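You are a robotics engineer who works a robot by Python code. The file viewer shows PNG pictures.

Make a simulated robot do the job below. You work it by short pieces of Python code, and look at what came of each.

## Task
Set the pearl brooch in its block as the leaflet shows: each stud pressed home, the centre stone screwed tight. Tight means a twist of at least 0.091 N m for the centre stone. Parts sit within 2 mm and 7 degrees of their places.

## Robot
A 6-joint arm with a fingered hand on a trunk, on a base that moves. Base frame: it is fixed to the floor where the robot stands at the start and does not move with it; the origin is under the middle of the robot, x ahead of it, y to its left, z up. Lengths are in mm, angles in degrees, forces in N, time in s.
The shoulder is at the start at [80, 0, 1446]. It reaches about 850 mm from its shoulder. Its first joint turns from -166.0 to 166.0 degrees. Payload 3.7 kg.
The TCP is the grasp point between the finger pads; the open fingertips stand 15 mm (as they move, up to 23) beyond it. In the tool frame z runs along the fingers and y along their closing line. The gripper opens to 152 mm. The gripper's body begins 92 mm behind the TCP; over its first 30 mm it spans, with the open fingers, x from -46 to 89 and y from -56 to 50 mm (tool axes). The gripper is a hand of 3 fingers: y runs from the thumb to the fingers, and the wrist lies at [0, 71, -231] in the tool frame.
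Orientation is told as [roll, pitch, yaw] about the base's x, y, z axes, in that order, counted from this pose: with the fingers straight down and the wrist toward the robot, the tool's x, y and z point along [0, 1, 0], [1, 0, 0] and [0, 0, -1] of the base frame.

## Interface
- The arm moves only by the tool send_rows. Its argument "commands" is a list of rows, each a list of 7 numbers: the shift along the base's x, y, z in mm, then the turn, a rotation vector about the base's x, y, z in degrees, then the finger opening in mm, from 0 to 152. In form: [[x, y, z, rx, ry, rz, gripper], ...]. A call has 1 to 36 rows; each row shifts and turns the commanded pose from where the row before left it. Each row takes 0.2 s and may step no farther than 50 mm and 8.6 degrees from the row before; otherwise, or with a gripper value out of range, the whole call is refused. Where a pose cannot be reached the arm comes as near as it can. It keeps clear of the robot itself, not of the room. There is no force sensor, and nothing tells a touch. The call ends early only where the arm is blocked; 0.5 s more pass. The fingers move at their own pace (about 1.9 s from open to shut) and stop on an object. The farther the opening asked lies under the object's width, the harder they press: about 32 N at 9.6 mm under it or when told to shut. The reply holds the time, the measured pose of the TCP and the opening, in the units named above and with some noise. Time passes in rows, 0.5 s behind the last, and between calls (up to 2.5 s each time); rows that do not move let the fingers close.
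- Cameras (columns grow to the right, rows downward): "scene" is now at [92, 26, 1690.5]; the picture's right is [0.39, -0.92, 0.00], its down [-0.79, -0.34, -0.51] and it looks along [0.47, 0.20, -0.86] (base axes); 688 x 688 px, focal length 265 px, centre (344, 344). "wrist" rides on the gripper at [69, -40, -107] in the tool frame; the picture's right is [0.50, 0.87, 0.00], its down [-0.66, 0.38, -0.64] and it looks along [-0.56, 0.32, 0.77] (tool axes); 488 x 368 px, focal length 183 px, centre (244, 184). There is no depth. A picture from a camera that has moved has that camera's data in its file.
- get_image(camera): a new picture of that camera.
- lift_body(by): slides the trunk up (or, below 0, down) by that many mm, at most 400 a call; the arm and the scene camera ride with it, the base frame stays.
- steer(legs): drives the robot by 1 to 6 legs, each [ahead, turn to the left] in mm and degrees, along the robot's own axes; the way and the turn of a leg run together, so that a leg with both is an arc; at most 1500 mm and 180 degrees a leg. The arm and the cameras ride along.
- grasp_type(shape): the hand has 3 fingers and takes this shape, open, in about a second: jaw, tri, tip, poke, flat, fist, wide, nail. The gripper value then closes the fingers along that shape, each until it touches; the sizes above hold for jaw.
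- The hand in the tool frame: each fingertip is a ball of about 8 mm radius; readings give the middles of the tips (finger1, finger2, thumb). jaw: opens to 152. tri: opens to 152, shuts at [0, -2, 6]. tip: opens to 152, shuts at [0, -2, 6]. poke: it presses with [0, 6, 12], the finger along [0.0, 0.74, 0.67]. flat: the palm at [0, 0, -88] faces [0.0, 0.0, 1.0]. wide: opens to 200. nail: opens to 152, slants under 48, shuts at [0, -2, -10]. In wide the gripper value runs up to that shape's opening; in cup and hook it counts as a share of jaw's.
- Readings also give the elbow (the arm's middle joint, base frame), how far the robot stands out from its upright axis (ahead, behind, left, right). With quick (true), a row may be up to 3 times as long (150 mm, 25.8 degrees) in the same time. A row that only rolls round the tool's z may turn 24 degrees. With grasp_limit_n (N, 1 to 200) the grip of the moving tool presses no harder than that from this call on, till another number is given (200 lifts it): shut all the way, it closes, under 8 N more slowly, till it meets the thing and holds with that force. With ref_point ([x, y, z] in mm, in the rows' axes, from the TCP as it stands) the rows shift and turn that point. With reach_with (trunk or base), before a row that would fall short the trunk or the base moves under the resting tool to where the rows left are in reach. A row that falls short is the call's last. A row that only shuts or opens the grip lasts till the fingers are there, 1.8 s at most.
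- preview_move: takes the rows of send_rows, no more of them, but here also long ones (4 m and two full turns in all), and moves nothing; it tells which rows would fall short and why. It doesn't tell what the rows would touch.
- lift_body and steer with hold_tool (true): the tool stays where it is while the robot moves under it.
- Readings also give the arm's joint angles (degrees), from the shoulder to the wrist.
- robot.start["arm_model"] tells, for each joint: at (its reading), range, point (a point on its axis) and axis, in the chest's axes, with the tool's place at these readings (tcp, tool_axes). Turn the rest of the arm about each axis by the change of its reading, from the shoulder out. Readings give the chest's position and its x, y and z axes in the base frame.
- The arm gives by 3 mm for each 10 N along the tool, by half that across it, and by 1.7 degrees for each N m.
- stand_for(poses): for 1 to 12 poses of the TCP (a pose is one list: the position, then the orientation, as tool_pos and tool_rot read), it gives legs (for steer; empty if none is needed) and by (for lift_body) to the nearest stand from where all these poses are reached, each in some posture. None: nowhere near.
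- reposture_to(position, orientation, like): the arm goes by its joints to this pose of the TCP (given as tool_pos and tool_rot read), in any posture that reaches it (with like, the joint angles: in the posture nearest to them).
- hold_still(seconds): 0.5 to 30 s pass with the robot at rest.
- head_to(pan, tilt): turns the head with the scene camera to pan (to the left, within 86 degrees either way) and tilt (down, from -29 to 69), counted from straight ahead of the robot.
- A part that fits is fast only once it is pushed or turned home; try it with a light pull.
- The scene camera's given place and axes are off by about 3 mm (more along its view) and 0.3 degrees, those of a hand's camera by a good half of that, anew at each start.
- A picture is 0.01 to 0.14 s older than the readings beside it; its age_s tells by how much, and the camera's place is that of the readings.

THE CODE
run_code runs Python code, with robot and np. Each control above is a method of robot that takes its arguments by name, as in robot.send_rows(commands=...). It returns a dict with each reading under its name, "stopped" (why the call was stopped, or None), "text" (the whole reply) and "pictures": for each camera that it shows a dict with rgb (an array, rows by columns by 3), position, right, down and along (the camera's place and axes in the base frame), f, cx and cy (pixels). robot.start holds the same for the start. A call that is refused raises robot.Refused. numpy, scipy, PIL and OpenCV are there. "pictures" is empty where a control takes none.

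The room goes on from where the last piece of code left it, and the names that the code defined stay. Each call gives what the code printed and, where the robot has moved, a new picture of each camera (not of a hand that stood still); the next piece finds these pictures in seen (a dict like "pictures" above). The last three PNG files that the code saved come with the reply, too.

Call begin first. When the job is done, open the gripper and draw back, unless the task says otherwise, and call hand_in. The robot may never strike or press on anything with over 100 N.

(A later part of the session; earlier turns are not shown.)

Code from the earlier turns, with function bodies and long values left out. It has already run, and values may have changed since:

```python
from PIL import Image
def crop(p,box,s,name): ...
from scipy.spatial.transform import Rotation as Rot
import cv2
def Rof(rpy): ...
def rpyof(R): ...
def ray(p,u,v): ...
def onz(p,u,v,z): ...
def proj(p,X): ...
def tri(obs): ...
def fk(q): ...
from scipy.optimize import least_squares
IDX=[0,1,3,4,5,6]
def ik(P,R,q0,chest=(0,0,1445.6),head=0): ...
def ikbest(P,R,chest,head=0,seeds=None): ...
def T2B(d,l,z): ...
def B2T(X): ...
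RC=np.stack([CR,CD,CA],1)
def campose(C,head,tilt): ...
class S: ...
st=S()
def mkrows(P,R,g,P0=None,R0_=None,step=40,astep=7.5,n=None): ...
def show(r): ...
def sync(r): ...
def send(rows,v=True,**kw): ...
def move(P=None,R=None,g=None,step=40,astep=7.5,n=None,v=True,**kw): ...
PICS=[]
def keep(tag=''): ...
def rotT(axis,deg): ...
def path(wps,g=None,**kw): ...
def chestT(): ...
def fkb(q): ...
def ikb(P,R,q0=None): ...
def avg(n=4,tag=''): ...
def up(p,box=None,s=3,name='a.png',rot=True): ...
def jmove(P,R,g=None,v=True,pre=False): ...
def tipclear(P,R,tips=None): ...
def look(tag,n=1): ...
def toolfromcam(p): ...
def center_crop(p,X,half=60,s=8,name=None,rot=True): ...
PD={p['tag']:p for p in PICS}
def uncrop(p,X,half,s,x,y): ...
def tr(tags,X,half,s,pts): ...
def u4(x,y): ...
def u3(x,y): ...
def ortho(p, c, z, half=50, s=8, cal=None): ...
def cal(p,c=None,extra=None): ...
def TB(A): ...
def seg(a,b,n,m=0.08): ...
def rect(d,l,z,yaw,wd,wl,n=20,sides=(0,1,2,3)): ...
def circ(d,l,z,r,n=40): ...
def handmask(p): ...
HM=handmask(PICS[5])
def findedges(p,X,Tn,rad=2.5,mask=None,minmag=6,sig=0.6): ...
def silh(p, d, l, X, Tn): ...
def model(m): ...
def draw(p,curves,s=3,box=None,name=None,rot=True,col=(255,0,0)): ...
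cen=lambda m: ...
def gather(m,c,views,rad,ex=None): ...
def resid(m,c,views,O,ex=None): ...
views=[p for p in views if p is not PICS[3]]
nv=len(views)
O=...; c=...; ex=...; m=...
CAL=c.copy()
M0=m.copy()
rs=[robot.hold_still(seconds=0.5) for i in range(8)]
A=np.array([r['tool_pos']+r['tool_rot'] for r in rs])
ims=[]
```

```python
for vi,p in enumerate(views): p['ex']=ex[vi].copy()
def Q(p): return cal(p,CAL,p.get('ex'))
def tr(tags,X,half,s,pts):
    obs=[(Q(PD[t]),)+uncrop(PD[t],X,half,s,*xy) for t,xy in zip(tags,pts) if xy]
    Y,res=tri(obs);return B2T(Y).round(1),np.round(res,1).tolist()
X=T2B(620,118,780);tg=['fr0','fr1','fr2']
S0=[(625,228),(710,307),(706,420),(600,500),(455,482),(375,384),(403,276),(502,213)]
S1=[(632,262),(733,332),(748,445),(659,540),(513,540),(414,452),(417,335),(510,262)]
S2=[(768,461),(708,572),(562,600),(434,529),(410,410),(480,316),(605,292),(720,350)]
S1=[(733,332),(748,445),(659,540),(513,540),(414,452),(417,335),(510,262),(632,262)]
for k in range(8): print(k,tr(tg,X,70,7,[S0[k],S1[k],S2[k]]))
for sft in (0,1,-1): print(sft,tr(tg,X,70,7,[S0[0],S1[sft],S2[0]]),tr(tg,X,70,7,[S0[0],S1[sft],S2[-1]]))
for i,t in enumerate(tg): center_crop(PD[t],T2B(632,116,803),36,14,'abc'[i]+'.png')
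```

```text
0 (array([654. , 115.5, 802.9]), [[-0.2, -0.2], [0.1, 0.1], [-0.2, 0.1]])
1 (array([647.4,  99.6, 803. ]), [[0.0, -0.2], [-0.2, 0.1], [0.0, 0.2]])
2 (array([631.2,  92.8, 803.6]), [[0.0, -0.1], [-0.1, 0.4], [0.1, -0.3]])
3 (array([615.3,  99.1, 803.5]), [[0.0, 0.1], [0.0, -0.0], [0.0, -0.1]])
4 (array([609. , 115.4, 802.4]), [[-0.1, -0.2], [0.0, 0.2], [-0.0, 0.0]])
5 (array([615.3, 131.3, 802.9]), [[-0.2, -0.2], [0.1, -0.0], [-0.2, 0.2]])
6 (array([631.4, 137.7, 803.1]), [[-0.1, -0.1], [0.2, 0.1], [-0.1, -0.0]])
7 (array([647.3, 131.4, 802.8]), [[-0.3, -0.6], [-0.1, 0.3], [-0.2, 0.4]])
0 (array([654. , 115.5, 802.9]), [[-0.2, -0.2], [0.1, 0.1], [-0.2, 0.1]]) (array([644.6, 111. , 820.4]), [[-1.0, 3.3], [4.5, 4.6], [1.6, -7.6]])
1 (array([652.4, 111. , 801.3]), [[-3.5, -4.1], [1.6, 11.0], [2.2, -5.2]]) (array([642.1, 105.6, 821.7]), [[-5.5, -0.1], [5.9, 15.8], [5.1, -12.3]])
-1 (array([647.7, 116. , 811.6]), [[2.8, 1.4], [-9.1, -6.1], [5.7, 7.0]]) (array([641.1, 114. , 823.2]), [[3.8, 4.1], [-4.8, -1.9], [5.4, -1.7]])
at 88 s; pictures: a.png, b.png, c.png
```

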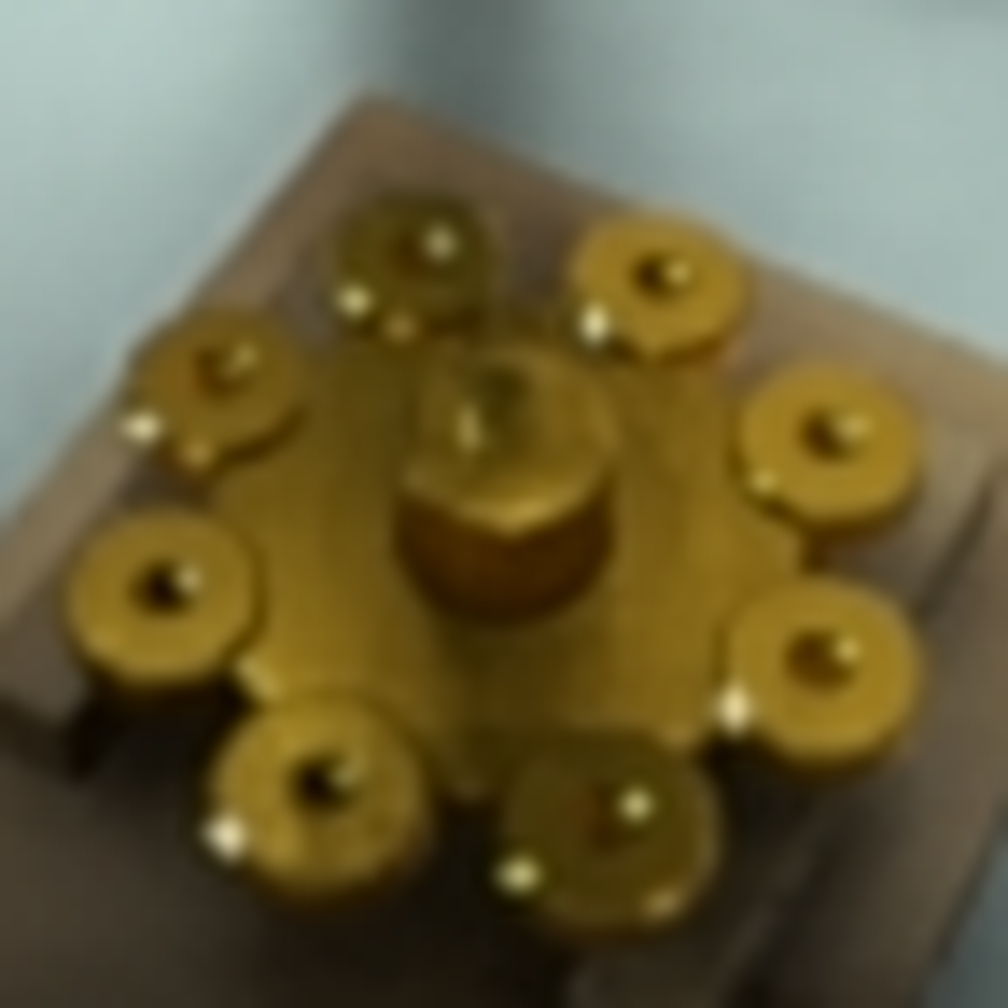

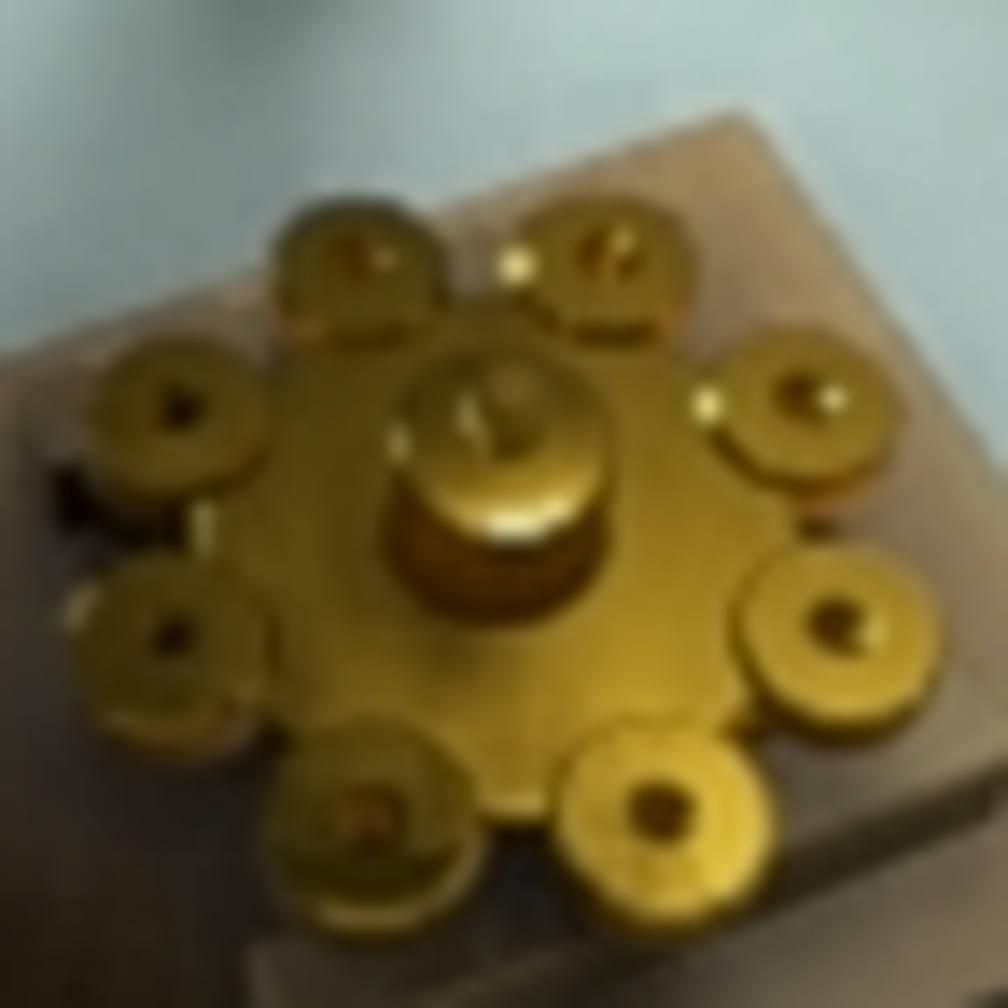

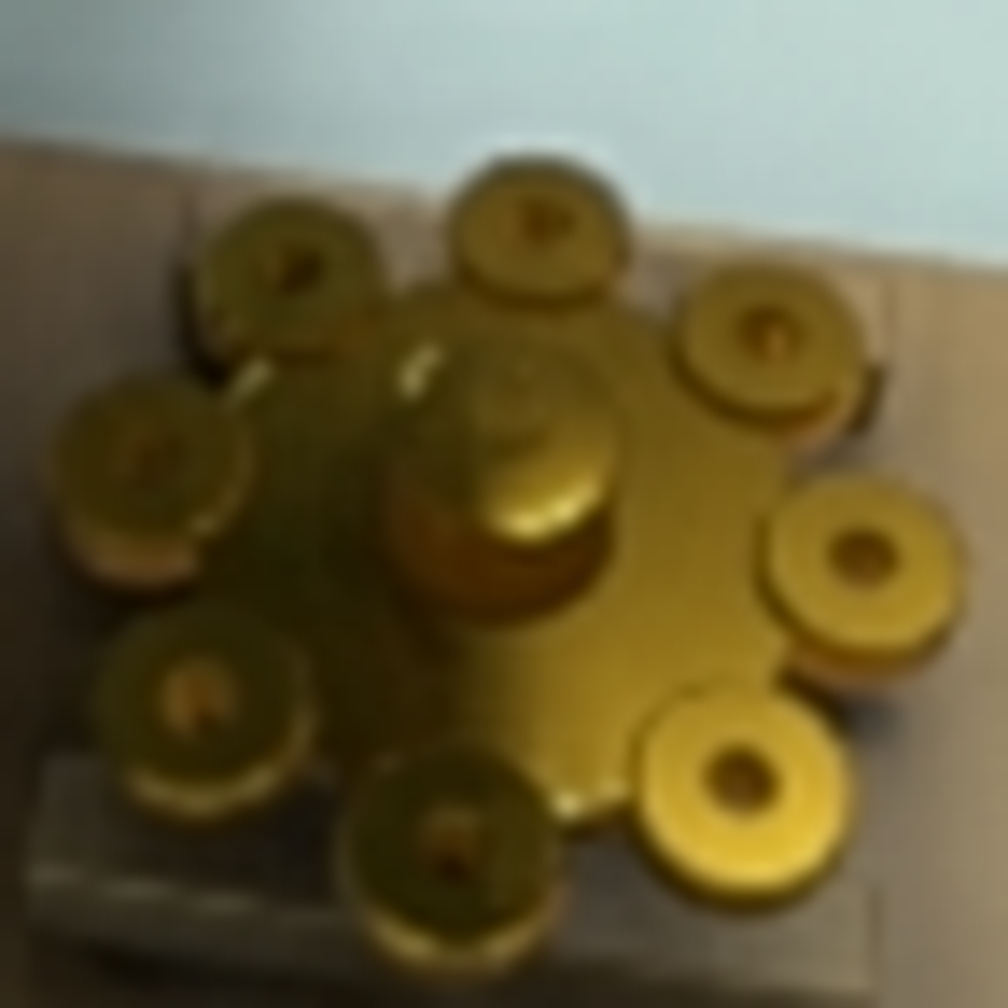

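```python
def framemodel(d,l,zs,yaw,rb=7,zb=7,zp=11,rp=2.3,zd=-2.5,full=True):
    o=[]
    for k in range(8):
        a=np.radians(yaw+45*k);o.append(circ(d+22.5*np.cos(a),l+22.5*np.sin(a),zs,6.3,16))
    if full: o+=[circ(d,l,zs+zb,rb,24),circ(d,l,zs+zd,rb,24),circ(d,l,zs+zp,rp,10)]
    return o
def ov(p,X,curves,half=36,s=10,gamma=0.7):
    q=Q(p);u,v=proj(q,TB(X));box=(int(u-half),int(v-half),int(u-half)+2*half,int(v-half)+2*half)
    q=dict(q);q['rgb']=(255*(q['rgb']/255.)**gamma).astype(np.uint8)
    return np.array(draw(q,curves,s,box))
fm=framemodel(631.4,115.3,803,0.3)
Image.fromarray(np.vstack([np.hstack([ov(PD[t],[631.4,115.3,803],fm,h,s) for t,h,s in (('fr0',36,7),('fr2',36,7),('bl0',28,9))]),np.hstack([ov(PD[t],[631.4,115.3,803],[],h,s) for t,h,s in (('bl1',28,9),('bl2',28,9),('bl0',28,9))])])).save('a.png')
sm=[circ(571.2,115.3,787,12.5),circ(571.2,115.3,796,12.5),circ(571.2,115.3,800.5,6.5,20)]
Image.fromarray(np.vstack([np.hstack([ov(PD[t],[571.2,115.3,795],c_,h,s) for t,h,s in (('fr0',28,9),('fr2',28,9),('bl1',21,12))]) for c_ in (sm,[])])).save('b.png')
```

```text
at 88 s; pictures: a.png, b.png
```

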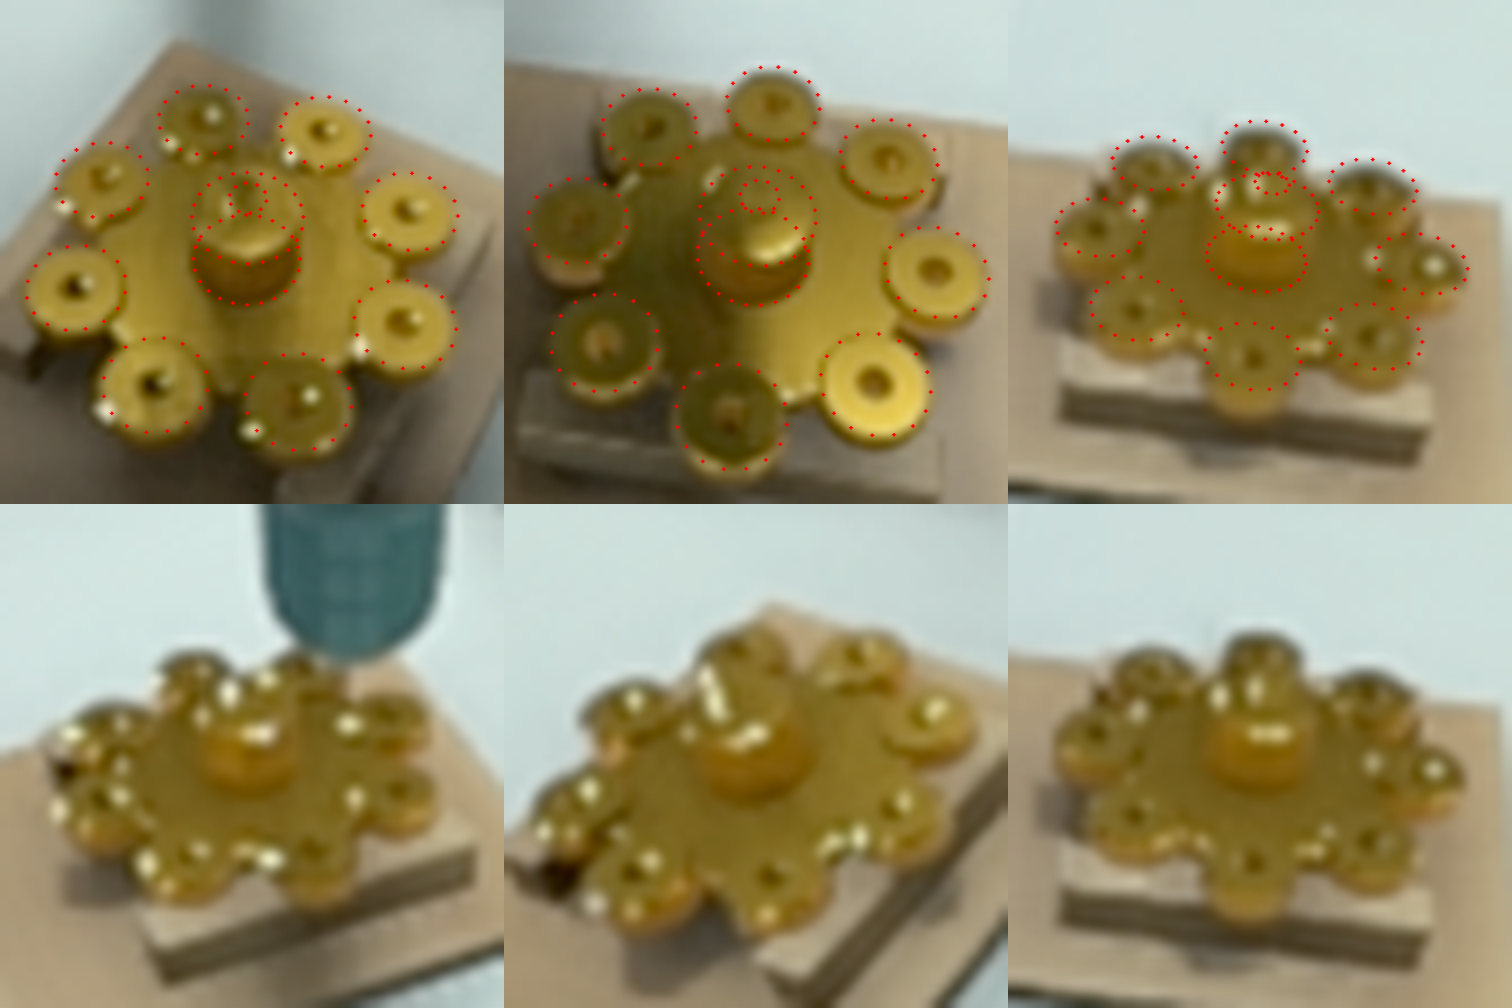

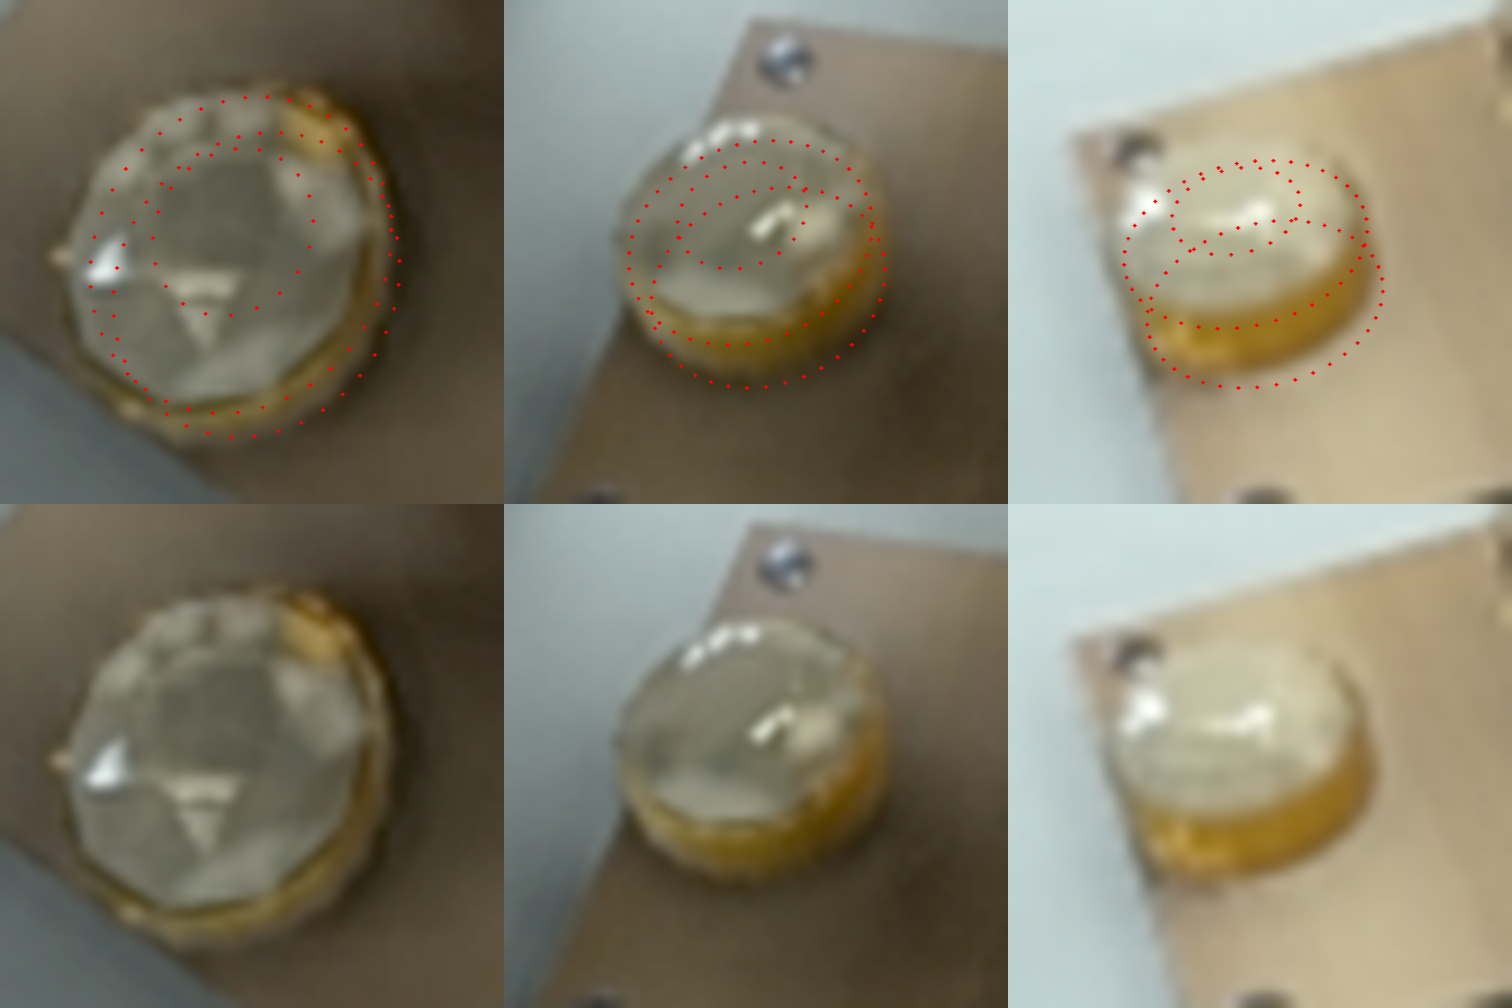

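```python
def tips(r):
    t=np.array(r['fingertips']);return 'rad',np.hypot(t[:,0],t[:,1]).round(1).tolist(),'z',t[:,2].tolist(),'op',r['opening']
for sh in ('tip','jaw'):
    r=robot.grasp_type(shape=sh);st.g=152
    for g in (40,30,20,12,20,30,14,18):
        r=send([[0,0,0,0,0,0,g]],v=False);a=tips(r);t0=r['time_s']
        r=robot.hold_still(seconds=1.5);print(sh,g,t0,a,'->',tips(r))
```

```text
tip 40 91.4 ('rad', [25.5, 24.6, 27.1], 'z', [5.0, 6.1, 6.1], 'op', 37.7) -> ('rad', [28.0, 27.7, 27.2], 'z', [6.1, 6.0, 6.8], 'op', 39.8)
tip 30 93.8 ('rad', [20.9, 20.8, 22.2], 'z', [4.8, 5.8, 4.6], 'op', 30.1) -> ('rad', [22.5, 22.1, 22.6], 'z', [6.0, 5.9, 5.9], 'op', 28.7)
tip 20 96.4 ('rad', [18.2, 17.5, 18.1], 'z', [6.1, 5.9, 6.3], 'op', 19.1) -> ('rad', [18.2, 17.5, 18.1], 'z', [6.1, 5.9, 6.3], 'op', 20.1)
tip 12 99.1 ('rad', [10.5, 10.4, 11.9], 'z', [5.5, 4.6, 4.5], 'op', 11.2) -> ('rad', [13.5, 14.2, 13.7], 'z', [6.0, 5.7, 6.1], 'op', 11.5)
tip 20 101.2 ('rad', [18.8, 18.5, 18.1], 'z', [6.2, 6.0, 6.4], 'op', 19.3) -> ('rad', [18.8, 18.5, 18.1], 'z', [6.2, 6.0, 6.4], 'op', 19.4)
tip 30 103.3 ('rad', [22.7, 23.1, 23.5], 'z', [6.8, 5.3, 5.4], 'op', 28.4) -> ('rad', [22.7, 23.1, 23.5], 'z', [6.8, 5.3, 5.4], 'op', 28.6)
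tip 14 106.0 ('rad', [11.8, 12.5, 13.0], 'z', [4.5, 5.1, 4.5], 'op', 13.0) -> ('rad', [15.8, 14.9, 14.9], 'z', [6.0, 6.1, 5.6], 'op', 13.0)
tip 18 108.1 ('rad', [17.2, 17.6, 16.7], 'z', [5.9, 5.8, 5.6], 'op', 16.5) -> ('rad', [17.2, 17.6, 16.7], 'z', [5.9, 5.8, 5.6], 'op', 16.7)
jaw 40 113.1 ('rad', [19.8, 20.4, 24.3], 'z', [4.0, 4.4, 5.6], 'op', 36.3) -> ('rad', [28.9, 28.3, 27.0], 'z', [6.2, 6.2, 6.1], 'op', 40.8)
jaw 30 115.7 ('rad', [22.0, 21.6, 23.6], 'z', [6.1, 5.2, 6.5], 'op', 27.9) -> ('rad', [23.2, 22.6, 24.0], 'z', [5.6, 6.2, 6.0], 'op', 28.5)
jaw 20 118.3 ('rad', [15.9, 17.2, 17.3], 'z', [4.8, 5.9, 6.2], 'op', 20.3) -> ('rad', [18.4, 18.3, 17.3], 'z', [5.5, 6.5, 6.2], 'op', 20.5)
jaw 12 120.8 ('rad', [8.4, 7.8, 9.0], 'z', [3.0, 3.0, 4.0], 'op', 11.8) -> ('rad', [14.6, 14.4, 13.5], 'z', [5.7, 5.4, 5.8], 'op', 12.2)
jaw 20 122.9 ('rad', [18.1, 17.8, 18.9], 'z', [7.0, 5.7, 5.7], 'op', 21.3) -> ('rad', [18.1, 17.8, 18.9], 'z', [7.0, 5.7, 5.7], 'op', 21.6)
jaw 30 125.0 ('rad', [22.0, 22.6, 23.9], 'z', [5.0, 6.3, 6.8], 'op', 30.4) -> ('rad', [23.9, 22.6, 23.9], 'z', [5.8, 6.3, 6.8], 'op', 31.0)
jaw 14 127.8 ('rad', [8.4, 8.4, 9.9], 'z', [2.4, 2.4, 3.7], 'op', 13.9) -> ('rad', [14.9, 15.3, 16.5], 'z', [5.8, 5.6, 6.3], 'op', 14.0)
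jaw 18 129.8 ('rad', [15.5, 17.1, 16.6], 'z', [6.2, 5.7, 6.1], 'op', 17.8) -> ('rad', [17.8, 17.1, 16.6], 'z', [5.3, 5.7, 6.1], 'op', 18.4)
at 131 s; pictures: scene, wrist
```

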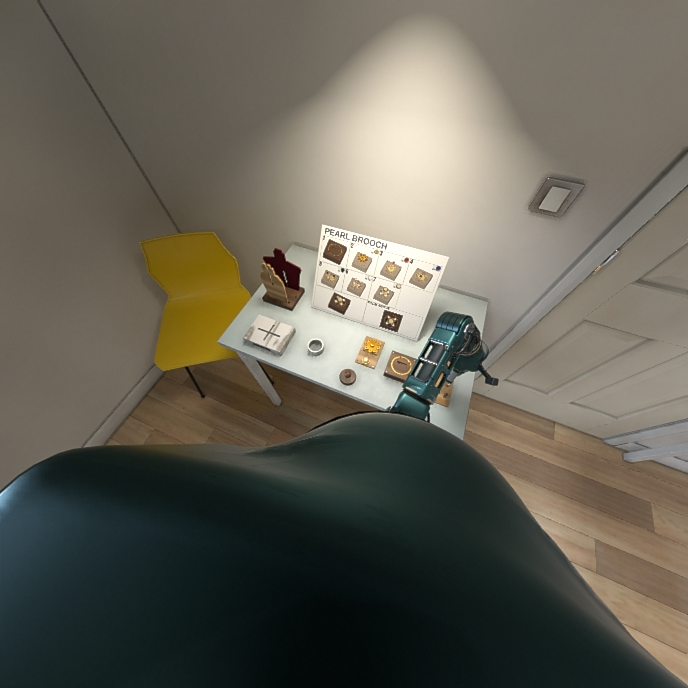

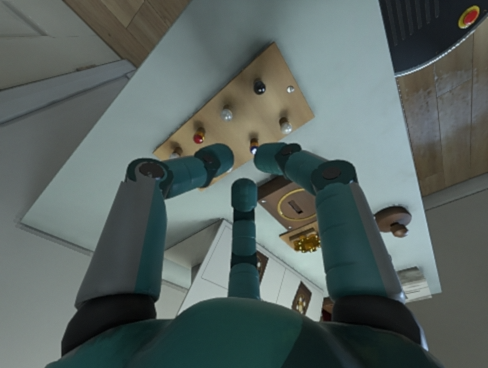

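```python
def polymask(polys):
    m=np.zeros((368,488),np.uint8)
    for poly in polys: cv2.fillPoly(m,[np.array(poly,np.int32)],1)
    return m>0
def automask(p):
    im=cv2.GaussianBlur(p['rgb'],(3,3),0).astype(float);r,g,b=im[...,0],im[...,1],im[...,2]
    teal=(r<0.66*g)&(r<0.66*b)&(b<1.35*g)
    m=cv2.morphologyEx(teal.astype(np.uint8),cv2.MORPH_OPEN,np.ones((3,3),np.uint8))
    m=cv2.morphologyEx(m,cv2.MORPH_CLOSE,cv2.getStructuringElement(cv2.MORPH_ELLIPSE,(15,15)))
    m=cv2.dilate(m,cv2.getStructuringElement(cv2.MORPH_ELLIPSE,(9,9)))>0
    return m|polymask([[(112,150),(170,150),(166,300),(160,368),(50,368),(70,290)],[(312,150),(372,150),(418,290),(438,368),(322,368)],[(228,224),(260,224),(262,368),(226,368)],[(100,330),(200,292),(290,292),(400,330),(400,368),(100,368)]])
def fixedcurves(m,p):
    o=[]
    X,T=rect(m[0],m[1],m[2],m[3],m[4],m[4],30);o.append((X,T,np.ones(len(X),bool)))
    X,T=circ(m[0],m[1],m[2]+m[17],m[5],60);o.append((X,T,silh(p,m[0],m[1],X,T)))
    X,T=circ(m[0],m[1],m[2]+m[17],m[6],60);o.append((X,T,~silh(p,m[0],m[1],X,T)))
    X,T=rect(m[7],m[8],m[9],m[18],m[10],m[11],30);o.append((X,T,silh(p,m[7],m[8],X,T)))
    X,T=rect(m[12],m[13],m[14],m[19],m[15],m[16],30);o.append((X,T,silh(p,m[12],m[13],X,T)))
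    return np.vstack([a[0] for a in o]),np.vstack([a[1] for a in o]),np.concatenate([a[2] for a in o])
MM=np.r_[M0,0.3,0.3];MM[2]=809.4;MM[17]=1.0
def getmask(p):
    if 'mask' not in p: p['mask']=HM if p.get('r',{}).get('opening',152)>140 else automask(p)
    return p['mask']
def loc(p,curves=None,v=False):
    e=np.zeros(6);X,T,vis=curves(Q(p)) if curves else fixedcurves(MM,p);XB=TB(X)
    for rad in (2.5,1.5,1.2):
        E,n,ok=findedges(cal(p,CAL,e),X,T,rad,getmask(p));ok&=vis
        f=lambda e:np.r_[((proj(cal(p,CAL,e),XB[ok])-E[ok])*n[ok]).sum(1)]
        s=least_squares(lambda e:np.r_[f(e),np.repeat(e[:3]/.5*.1,9),np.repeat(e[3:]/.1*.1,9)],e,loss='cauchy',f_scale=.25);e=s.x
    p['ex']=e;p['P'],p['R']=toolfromcam(cal(p,np.zeros(6),e));p['fit']=(int(ok.sum()),round(float(np.median(np.abs(f(e)))),2))
    if v: print(p['tag'],'T',B2T(p['P']).round(2),'rpy',rpyof(p['R']).round(2),'vs cmd',B2T(p['P']-p['cmdP']).round(2),'ex',e.round(2),p['fit'])
    return p
send([[0,0,0,0,0,0,30]],v=False)
move(T2B(631.4,115.3,870),Rof([0,0,135.5]))
move(T2B(631.4,115.3,840),Rof([0,0,135.5]))
p=loc(look('f_a',2),v=True)
for d in ([.4,0,0],[.4,0,0],[.4,0,0],[-.4,0,0],[-.4,0,0],[-.4,0,0],[0,.4,0],[0,.4,0],[0,-.4,0],[0,-.4,0],[0,0,-.5],[0,0,-.5],[0,0,.5],[0,0,.5]):
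    move(st.P+TB(d),v=False);print(d,end=' ');p=loc(look('t',1),v=True)
X,T,vis=fixedcurves(MM,p);q=dict(Q(p));q['rgb']=np.where(p['mask'][...,None],p['rgb']//2,p['rgb']);draw(q,[X[vis]],name='a.png')
```

```text
t 133.9 pos [535.1, 350.6, 873.6] rot [0.1, 0.0, 135.5] open 29.7 q [-21.6, 34.8, 0.0, 64.1, -40.2, -96.4, -96.6] chestz 1357.8 stop None
   err [-1.1 -2.2  3.6] [-0.07  0.07 -0.  ]
t 134.6 pos [536.1, 350.3, 843.7] rot [0.2, -0.1, 135.5] open 29.7 q [-21.5, 35.0, 0.0, 57.4, -39.9, -91.3, -92.4] chestz 1357.8 stop None
   err [-0.1 -2.5  3.7] [-0.07  0.21  0.  ]
f_a T [628.69 114.44 843.88] rpy [  0.03  -0.1  135.57] vs cmd [-2.71 -0.86  3.88] ex [-0.65  0.62  0.2  -0.02 -0.03 -0.07] (102, 0.11)
[0.4, 0, 0] t T [629.84 114.01 843.05] rpy [  0.11  -0.17 135.52] vs cmd [-1.96 -1.29  3.05] ex [-0.11 -0.28 -0.43 -0.01  0.09  0.04] (103, 0.1)
[0.4, 0, 0] t T [630.6  115.66 843.04] rpy [  0.12   0.04 135.49] vs cmd [-1.6   0.36  3.04] ex [ 0.87 -0.46  0.39  0.11 -0.03 -0.02] (105, 0.11)
[0.4, 0, 0] t T [631.11 113.63 842.17] rpy [  0.04  -0.21 135.56] vs cmd [-1.49 -1.67  2.17] ex [-0.63 -0.43 -0.06 -0.02  0.12 -0.02] (101, 0.18)
[-0.4, 0, 0] t T [631.09 113.61 842.02] rpy [  0.05  -0.2  135.57] vs cmd [-1.11 -1.69  2.02] ex [-0.61 -0.37  0.03 -0.01  0.12 -0.04] (100, 0.09)
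[-0.4, 0, 0] t T [630.74 115.56 841.53] rpy [  0.08  -0.06 135.54] vs cmd [-1.06  0.26  1.53] ex [ 0.49  0.36 -0.33  0.02 -0.12 -0.02] (100, 0.1)
[-0.4, 0, 0] t T [629.86 114.11 841.56] rpy [  0.08  -0.15 135.54] vs cmd [-1.54 -1.19  1.56] ex [-0.84 -0.31 -0.74  0.02  0.04 -0.03] (101, 0.08)
[0, 0.4, 0] t T [629.81 115.25 841.66] rpy [  0.07  -0.04 135.53] vs cmd [-1.59 -0.45  1.66] ex [ 0.09  0.44 -0.17  0.07 -0.03 -0.09] (103, 0.13)
[0, 0.4, 0] t T [629.73 115.21 841.58] rpy [  0.06  -0.02 135.55] vs cmd [-1.67 -0.89  1.58] ex [ 0.15  0.41 -0.23  0.07 -0.05 -0.12] (101, 0.15)
[0, -0.4, 0] t T [629.8  115.14 841.5 ] rpy [  0.05  -0.03 135.54] vs cmd [-1.6  -0.56  1.5 ] ex [ 0.06  0.31 -0.18  0.06 -0.05 -0.11] (97, 0.12)
[0, -0.4, 0] t T [630.36 114.17 841.5 ] rpy [  0.16  -0.13 135.54] vs cmd [-1.04 -1.13  1.5 ] ex [-0.26 -0.74  0.16  0.06 -0.04 -0.1 ] (100, 0.08)
[0, 0, -0.5] t T [630.32 114.26 840.47] rpy [  0.09  -0.12 135.6 ] vs cmd [-1.08 -1.04  0.97] ex [ 0.59 -1.26 -0.27  0.05 -0.03  0.01] (96, 0.1)
[0, 0, -0.5] t T [630.31 114.21 840.36] rpy [  0.11  -0.11 135.58] vs cmd [-1.09 -1.09  1.36] ex [ 0.59 -1.31 -0.21  0.07 -0.04  0.03] (95, 0.1)
[0, 0, 0.5] t T [630.43 114.36 840.88] rpy [  0.13  -0.1  135.57] vs cmd [-0.97 -0.94  1.38] ex [ 0.67 -1.2  -0.18  0.09 -0.05  0.03] (98, 0.08)
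[0, 0, 0.5] t T [630.77 113.46 841.92] rpy [  0.19  -0.27 135.5 ] vs cmd [-0.63 -1.84  1.92] ex [-0.03  0.23 -0.66 -0.05  0.18  0.02] (103, 0.11)
at 148 s; pictures: scene, wrist, a.png
```

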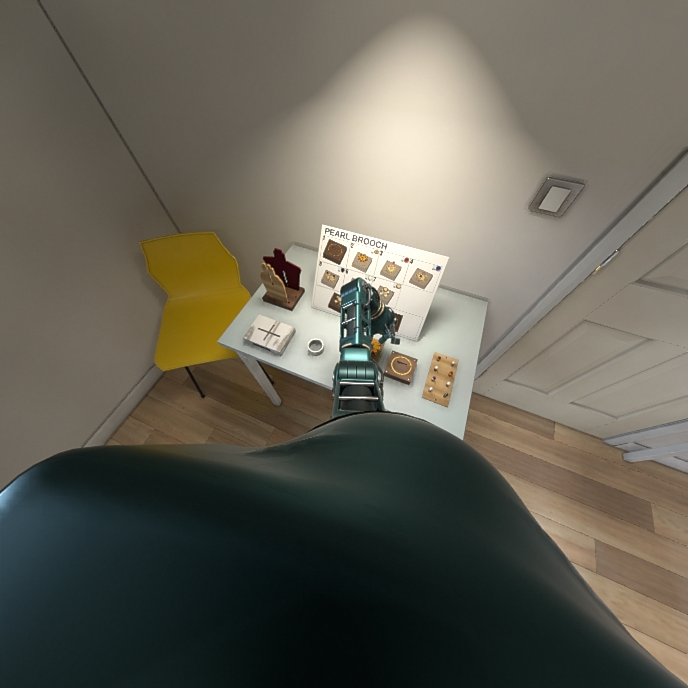

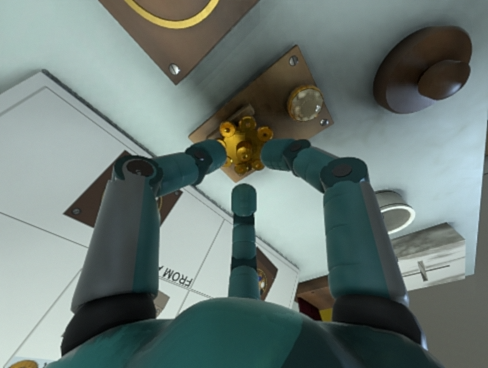

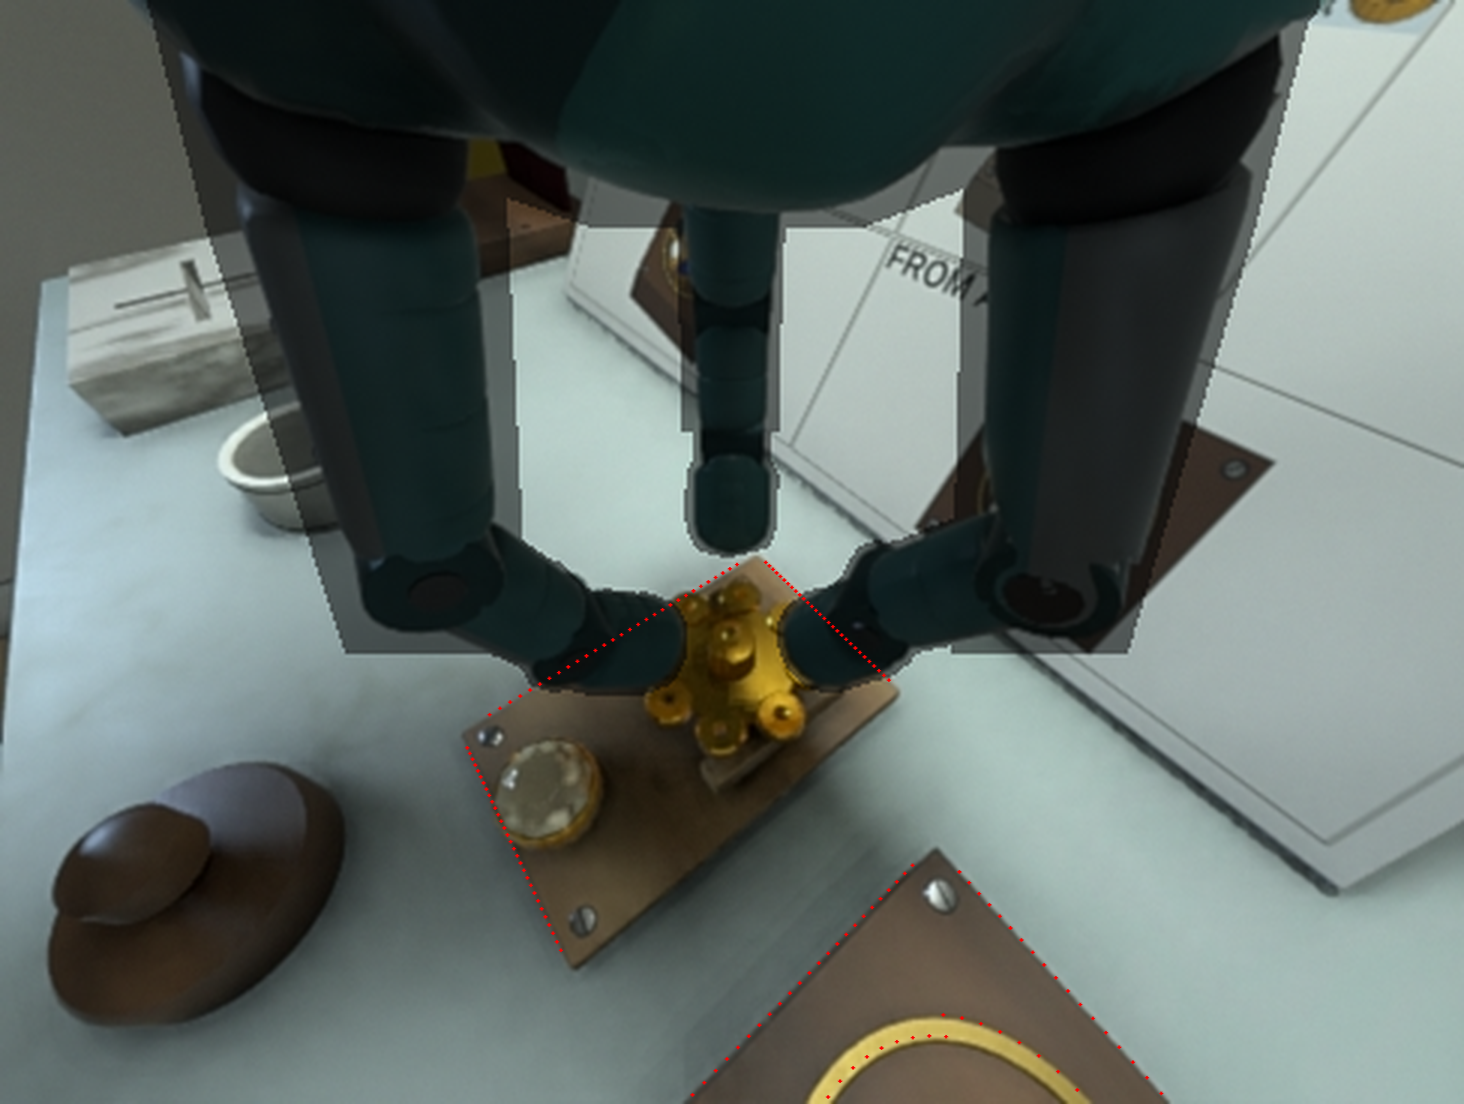

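```python
def jac(q):
    p0,R0_=fkb(q);J=np.zeros((6,6))
    for k,i in enumerate(IDX):
        q2=np.array(q,float);q2[i]+=0.01;p,R=fkb(q2)
        J[:3,k]=B2T(p-p0)/0.01;J[3:,k]=B2T(Rot.from_matrix(R@R0_.T).as_rotvec(degrees=True))/0.01
    return J
q=np.array(st.last['joint angles']);J=jac(q);print(J.round(2));Ji=np.linalg.inv(J)
print('joint moves per mm d,l,z');print(Ji[:,:3].T.round(3))
prev=None
for p in PICS[-15:]:
    e=np.r_[B2T(p['P']-p['cmdP']),B2T(Rot.from_matrix(p['R']@p['cmdR'].T).as_rotvec(degrees=True))]
    dq=Ji[:,:3]@B2T(p['cmdP']-prev) if prev is not None else np.zeros(6);prev=p['cmdP']
    print('dq',dq.round(2),'err',(Ji@e).round(2))
P0=T2B(631.4,115.3,840)
for k in range(5):
    move(P0+TB([(-1)**k*6,np.sign(k-1.5)*6,12]),v=False)
    rows=path([(P0+TB([3,3,6]),st.R),(P0,st.R)]);send(rows,v=False)
    loc(look('t',1),v=True)
```

```text
[[ 1.97  8.38  4.19 -1.43  3.63  1.52]
 [-8.41  3.29  1.64  3.76  1.35  0.63]
 [ 0.    8.55  4.6  -1.23  0.04 -0.  ]
 [-0.    0.36  0.36  0.93  0.26  0.24]
 [-0.   -0.93 -0.93  0.36 -0.72 -0.59]
 [-1.    0.    0.    0.03  0.64 -0.77]]
joint moves per mm d,l,z
[[ 0.043  0.227 -0.423  0.002  0.178  0.093]
 [-0.109  0.089 -0.166 -0.002 -0.011  0.133]
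 [-0.    -0.025  0.265 -0.002 -0.184 -0.154]]
dq [0. 0. 0. 0. 0. 0.] err [ 0.03 -0.78  2.33  0.09 -1.15 -1.08]
dq [ 0.02  0.09 -0.17  0.    0.07  0.04] err [ 0.14 -0.54  1.72  0.17 -0.89 -0.94]
dq [ 0.02  0.09 -0.17  0.    0.07  0.04] err [-0.13 -0.29  1.2  -0.05 -0.87 -0.55]
dq [ 0.02  0.09 -0.17  0.    0.07  0.04] err [ 0.22 -0.52  1.5   0.21 -0.61 -0.86]
dq [-0.02 -0.09  0.17 -0.   -0.07 -0.04] err [ 0.23 -0.43  1.29  0.2  -0.52 -0.81]
dq [-0.02 -0.09  0.17 -0.   -0.07 -0.04] err [-0.05 -0.19  0.71  0.06 -0.46 -0.38]
dq [-0.02 -0.09  0.17 -0.   -0.07 -0.04] err [ 0.14 -0.42  1.17  0.15 -0.53 -0.67]
dq [-0.04  0.04 -0.07 -0.   -0.    0.05] err [ 0.   -0.39  1.1   0.04 -0.57 -0.52]
dq [-0.04  0.04 -0.07 -0.   -0.    0.05] err [ 0.03 -0.45  1.19  0.01 -0.56 -0.58]
dq [ 0.04 -0.04  0.07  0.    0.   -0.05] err [ 0.01 -0.41  1.11  0.03 -0.54 -0.51]
dq [ 0.04 -0.04  0.07  0.    0.   -0.05] err [ 0.14 -0.23  0.79  0.12 -0.44 -0.59]
dq [ 0.    0.01 -0.13  0.    0.09  0.08] err [ 0.12 -0.31  0.81  0.12 -0.32 -0.55]
dq [ 0.    0.01 -0.13  0.    0.09  0.08] err [ 0.12 -0.29  0.87  0.11 -0.4  -0.6 ]
dq [-0.   -0.01  0.13 -0.   -0.09 -0.08] err [ 0.11 -0.24  0.77  0.09 -0.39 -0.56]
dq [-0.   -0.01  0.13 -0.   -0.09 -0.08] err [ 0.3  -0.17  0.81  0.26 -0.45 -0.76]
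t T [630.29 113.94 841.79] rpy [  0.18  -0.35 135.57] vs cmd [-1.11 -1.36  1.79] ex [ 0.13 -0.35 -0.5   0.02  0.2   0.02] (102, 0.09)
t T [629.73 113.03 842.84] rpy [  0.05  -0.23 135.62] vs cmd [-1.67 -2.27  2.84] ex [-0.18 -0.75 -1.33 -0.04  0.1   0.08] (108, 0.16)
t T [629.42 115.03 841.75] rpy [  0.06  -0.17 135.6 ] vs cmd [-1.98 -0.27  1.75] ex [ 0.41  0.42 -0.82 -0.    0.04 -0.06] (97, 0.12)
t T [629.94 114.96 841.9 ] rpy [  0.05  -0.14 135.57] vs cmd [-1.46 -0.34  1.9 ] ex [ 0.41  0.38 -0.67  0.   -0.   -0.05] (98, 0.11)
t T [630.73 116.13 841.94] rpy [  0.14  -0.05 135.53] vs cmd [-0.67  0.83  1.94] ex [ 0.85  0.36  0.2   0.01 -0.02 -0.1 ] (105, 0.13)
at 158 s; pictures: scene, wrist
```

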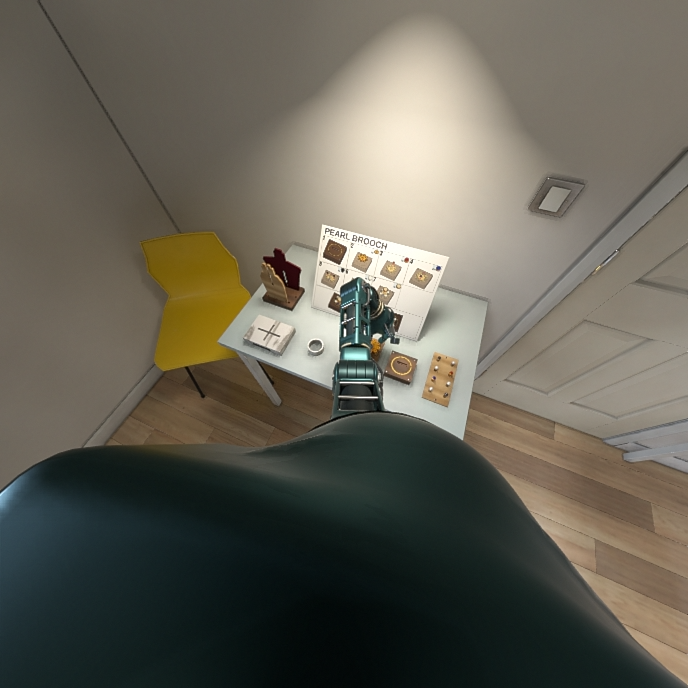

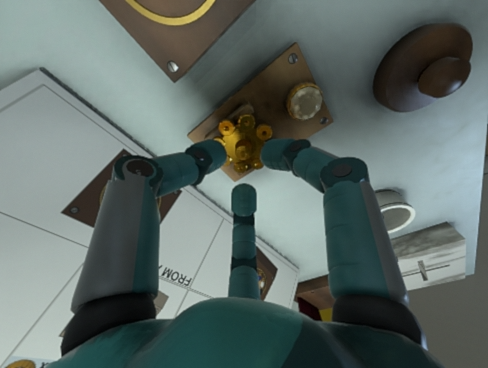

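```python
def shift(a,b,box):
    A=cv2.cvtColor(a['rgb'],cv2.COLOR_RGB2GRAY).astype(np.float32);B=cv2.cvtColor(b['rgb'],cv2.COLOR_RGB2GRAY).astype(np.float32)
    T=A[box[1]:box[3],box[0]:box[2]];W=np.array([[1,0,box[0]],[0,1,box[1]]],np.float32)
    cc,W=cv2.findTransformECC(T,B,W,cv2.MOTION_TRANSLATION,(3,100,1e-5),None,1)
    return W[:,2]-box[:2]
ref=PICS[-20];Xs=T2B(571.2,115.3,795)
for p in PICS[-20:]:
    print('raw',shift(ref,p,(280,75,340,130)).round(2),'loc',(proj(Q(p),Xs)-proj(Q(ref),Xs)).round(2),'reading',(proj(p,Xs)-proj(ref,Xs)).round(2),'blk',shift(ref,p,(150,50,205,95)).round(2),p['r']['tool_pos'],p['r']['joint angles'])
```

```text
raw [0. 0.] loc [0. 0.] reading [0. 0.] blk [0. 0.] [535.8, 350.3, 844.0] [-21.5, 34.9, 0.0, 57.6, -39.9, -91.4, -92.4]
raw [ 1.21 -0.82] loc [ 1.62 -0.19] reading [ 3.12 -1.63] blk [ 0.03 -1.24] [535.6, 351.7, 842.9] [-21.5, 35.2, 0.0, 56.8, -39.9, -91.0, -92.1]
raw [ 1.95 -1.96] loc [ 1.76 -2.38] reading [ 3.71 -4.09] blk [ 0.49 -2.8 ] [537.3, 351.0, 842.3] [-21.5, 35.5, 0.0, 56.3, -39.9, -90.8, -92.0]
raw [ 3.48 -0.96] loc [ 3.61 -0.49] reading [ 4.31 -1.98] blk [ 1.49 -1.81] [538.1, 352.0, 842.1] [-21.4, 35.5, 0.0, 56.0, -39.9, -90.5, -91.9]
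raw [ 3.49 -0.85] loc [ 3.65 -0.37] reading [ 4.33 -1.79] blk [ 1.44 -1.7 ] [538.0, 352.0, 842.0] [-21.4, 35.5, 0.0, 56.0, -39.9, -90.5, -91.9]
raw [ 2.68 -1.68] loc [ 2.42 -1.87] reading [ 3.82 -2.56] blk [-0.1  -2.56] [537.2, 352.3, 841.5] [-21.6, 35.5, 0.0, 55.9, -39.9, -90.6, -91.8]
raw [ 1.83 -0.54] loc [2.1  0.27] reading [ 2.56 -1.58] blk [-0.63 -1.07] [536.3, 351.0, 841.1] [-21.6, 35.3, 0.0, 56.4, -39.9, -90.7, -91.9]
raw [ 1.78 -0.58] loc [ 1.5  -0.84] reading [ 2.56 -1.66] blk [-0.5  -1.25] [536.4, 351.1, 841.3] [-21.6, 35.3, 0.0, 56.3, -39.9, -90.7, -91.9]
raw [ 1.78 -0.49] loc [ 1.49 -0.69] reading [ 2.57 -1.6 ] blk [-0.55 -1.18] [536.3, 351.0, 841.2] [-21.6, 35.3, 0.0, 56.4, -39.9, -90.7, -91.9]
raw [ 1.82 -0.57] loc [ 1.63 -0.67] reading [ 2.57 -1.6 ] blk [-0.59 -1.17] [536.3, 351.0, 841.2] [-21.6, 35.3, 0.0, 56.3, -39.9, -90.7, -91.9]
raw [2.7  0.09] loc [ 2.62 -0.1 ] reading [ 3.05 -2.19] blk [ 0.87 -0.36] [536.6, 350.5, 841.2] [-21.4, 35.3, 0.0, 56.3, -39.9, -90.6, -91.9]
raw [3.23 0.4 ] loc [2.96 0.27] reading [ 4.84 -2.57] blk [ 0.51 -0.29] [536.5, 350.7, 840.4] [-21.4, 35.4, 0.0, 56.0, -39.9, -90.4, -91.8]
raw [3.14 0.54] loc [2.98 0.38] reading [ 4.82 -2.53] blk [ 0.44 -0.14] [536.4, 350.6, 840.4] [-21.4, 35.4, 0.0, 56.0, -39.9, -90.4, -91.8]
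raw [3.01 0.19] loc [ 2.88 -0.06] reading [ 4.78 -2.88] blk [ 0.66 -0.56] [537.3, 351.4, 840.5] [-21.4, 35.4, 0.0, 56.0, -39.9, -90.5, -91.8]
raw [ 2.84 -0.44] loc [3.17 0.04] reading [ 5.14 -0.82] blk [ 1.04 -0.91] [537.0, 350.1, 841.4] [-21.4, 35.4, 0.0, 56.3, -39.9, -90.7, -92.0]
raw [ 1.98 -0.65] loc [ 2.36 -0.02] reading [ 4.56 -1.8 ] blk [-0.15 -1.2 ] [536.3, 352.8, 841.8] [-21.5, 35.3, 0.0, 56.4, -39.9, -90.8, -91.9]
raw [1.85 0.56] loc [2.16 1.01] reading [ 4.03 -1.37] blk [1.34 0.3 ] [537.0, 351.2, 842.2] [-21.4, 35.2, 0.0, 56.8, -39.9, -90.9, -92.2]
raw [ 1.11 -0.31] loc [ 1.08 -0.36] reading [ 3.08 -1.27] blk [-0.9  -0.83] [535.2, 352.0, 841.4] [-21.6, 35.2, 0.0, 56.6, -39.9, -90.9, -91.9]
raw [ 1.71 -0.75] loc [ 1.67 -0.77] reading [ 3.49 -1.65] blk [-0.29 -1.29] [535.5, 351.5, 841.1] [-21.5, 35.3, 0.0, 56.5, -39.9, -90.8, -91.9]
raw [ 2.22 -2.16] loc [ 1.9  -2.57] reading [ 3.79 -3.07] blk [-0.48 -3.34] [536.4, 353.5, 842.0] [-21.6, 35.6, 0.0, 55.9, -39.9, -90.6, -91.7]
at 158 s; pictures: none, as the robot has not moved
```

```python
def snap(tag='t',store=True):
    p=dict(robot.get_image(camera='wrist')['pictures']['wrist']);p['tag']=tag;p['cmdP']=st.P.copy();p['cmdR']=st.R.copy();p['r']={k:v for k,v in st.last.items() if k not in('pictures','text')}
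    if store: PICS.append(p)
    return p
ref=snap()
def rep(tag):
    p=snap(store=False);r=p['r'];print(tag,'raw',shift(ref,p,(280,75,340,130)).round(2),'blk',shift(ref,p,(150,50,205,95)).round(2),B2T(np.array(r['tool_pos'])-st.P).round(1),r['joint angles'],r['chest position'])
for k in range(6):
    send([[0,0,0,0,0,0,30]]*3,v=False);rep('zero')
for k in range(8):
    move(st.P+TB([0,.3,0]),v=False);rep('+l')
for k in range(8):
    move(st.P+TB([0,-.3,0]),v=False);rep('-l')
```

```text
zero raw [ 0.07 -0.1 ] blk [ 0.01 -0.01] [0.5 0.5 2.1] [-21.6, 35.6, 0.0, 55.9, -39.9, -90.6, -91.7] [64.8, 26.6, 1357.6]
zero raw [ 0.02 -0.02] blk [ 0.04 -0.  ] [0.5 0.5 2.1] [-21.6, 35.6, 0.0, 55.9, -39.9, -90.6, -91.7] [64.8, 26.6, 1357.6]
zero raw [-0.01 -0.01] blk [0.05 0.01] [0.5 0.5 2.1] [-21.6, 35.6, 0.0, 55.9, -39.9, -90.6, -91.7] [64.8, 26.6, 1357.6]
zero raw [ 0.01 -0.02] blk [0.05 0.01] [0.5 0.5 2.1] [-21.6, 35.6, 0.0, 55.9, -39.9, -90.6, -91.7] [64.8, 26.6, 1357.6]
zero raw [ 0.01 -0.01] blk [0.04 0.  ] [0.5 0.5 2.1] [-21.6, 35.6, 0.0, 55.9, -39.9, -90.6, -91.7] [64.8, 26.6, 1357.6]
zero raw [-0.01 -0.02] blk [ 0.05 -0.01] [0.5 0.5 2.1] [-21.6, 35.6, 0.0, 55.9, -39.9, -90.6, -91.7] [64.8, 26.6, 1357.6]
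+l raw [-0.01 -0.03] blk [ 0.05 -0.01] [0.5 0.2 2.1] [-21.6, 35.6, 0.0, 55.9, -39.9, -90.6, -91.7] [64.8, 26.6, 1357.6]
+l raw [ 0.03 -0.06] blk [ 0.04 -0.03] [ 0.5 -0.1  2.1] [-21.6, 35.6, 0.0, 55.9, -39.9, -90.6, -91.7] [64.8, 26.6, 1357.6]
+l raw [ 0.01 -0.  ] blk [0.04 0.  ] [ 0.5 -0.4  2.1] [-21.6, 35.6, 0.0, 55.9, -39.9, -90.6, -91.7] [64.8, 26.6, 1357.6]
+l raw [-0.02 -0.01] blk [0.05 0.  ] [ 0.5 -0.7  2.1] [-21.6, 35.6, 0.0, 55.9, -39.9, -90.6, -91.7] [64.8, 26.6, 1357.6]
+l raw [-0.51 -0.13] blk [-2.08 -0.37] [ 0.3 -1.   1.4] [-21.7, 35.6, 0.0, 55.6, -39.9, -90.5, -91.4] [64.8, 26.5, 1357.6]
+l raw [-0.73 -0.96] blk [-1.72 -1.36] [ 1.  -0.9  1.3] [-21.7, 35.6, 0.0, 55.8, -39.9, -90.7, -91.6] [64.8, 26.5, 1357.6]
+l raw [-0.77 -1.12] blk [-1.76 -1.35] [ 1.  -1.2  1.3] [-21.7, 35.6, 0.0, 55.8, -39.9, -90.7, -91.6] [64.8, 26.6, 1357.6]
+l raw [-0.8  -0.91] blk [-1.77 -1.22] [ 1.  -1.5  1.3] [-21.7, 35.6, 0.0, 55.8, -39.9, -90.7, -91.6] [64.8, 26.6, 1357.6]
-l raw [-0.85 -0.9 ] blk [-1.75 -1.2 ] [ 1.  -1.2  1.3] [-21.7, 35.6, 0.0, 55.8, -39.9, -90.7, -91.6] [64.8, 26.6, 1357.6]
-l raw [-0.82 -0.86] blk [-1.77 -1.2 ] [ 1.  -0.9  1.3] [-21.7, 35.6, 0.0, 55.8, -39.9, -90.7, -91.6] [64.8, 26.6, 1357.6]
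-l raw [-1.75  0.38] blk [-2.4   0.46] [-0.5 -1.7  1.3] [-21.7, 35.3, 0.0, 56.2, -39.9, -90.8, -91.7] [64.8, 26.6, 1357.6]
-l raw [-1.76  0.39] blk [-2.4   0.45] [-0.5 -1.4  1.4] [-21.7, 35.4, 0.0, 56.2, -39.9, -90.8, -91.7] [64.8, 26.6, 1357.6]
-l raw [-0.81  0.97] blk [-0.96  1.33] [-0.6 -1.   1.3] [-21.6, 35.4, 0.0, 56.2, -39.9, -90.7, -91.7] [64.8, 26.6, 1357.6]
-l raw [-0.63  0.97] blk [-0.79  1.27] [-0.5 -0.6  1.3] [-21.6, 35.4, 0.0, 56.1, -39.9, -90.7, -91.8] [64.8, 26.6, 1357.6]
-l raw [-0.67  0.88] blk [-0.85  1.12] [-0.5 -0.3  1.3] [-21.6, 35.4, 0.0, 56.2, -39.9, -90.7, -91.7] [64.8, 26.6, 1357.6]
-l raw [-0.68  0.89] blk [-0.85  1.15] [-0.5 -0.   1.3] [-21.6, 35.4, 0.0, 56.2, -39.9, -90.7, -91.7] [64.8, 26.6, 1357.6]
at 168 s; pictures: scene, wrist
```

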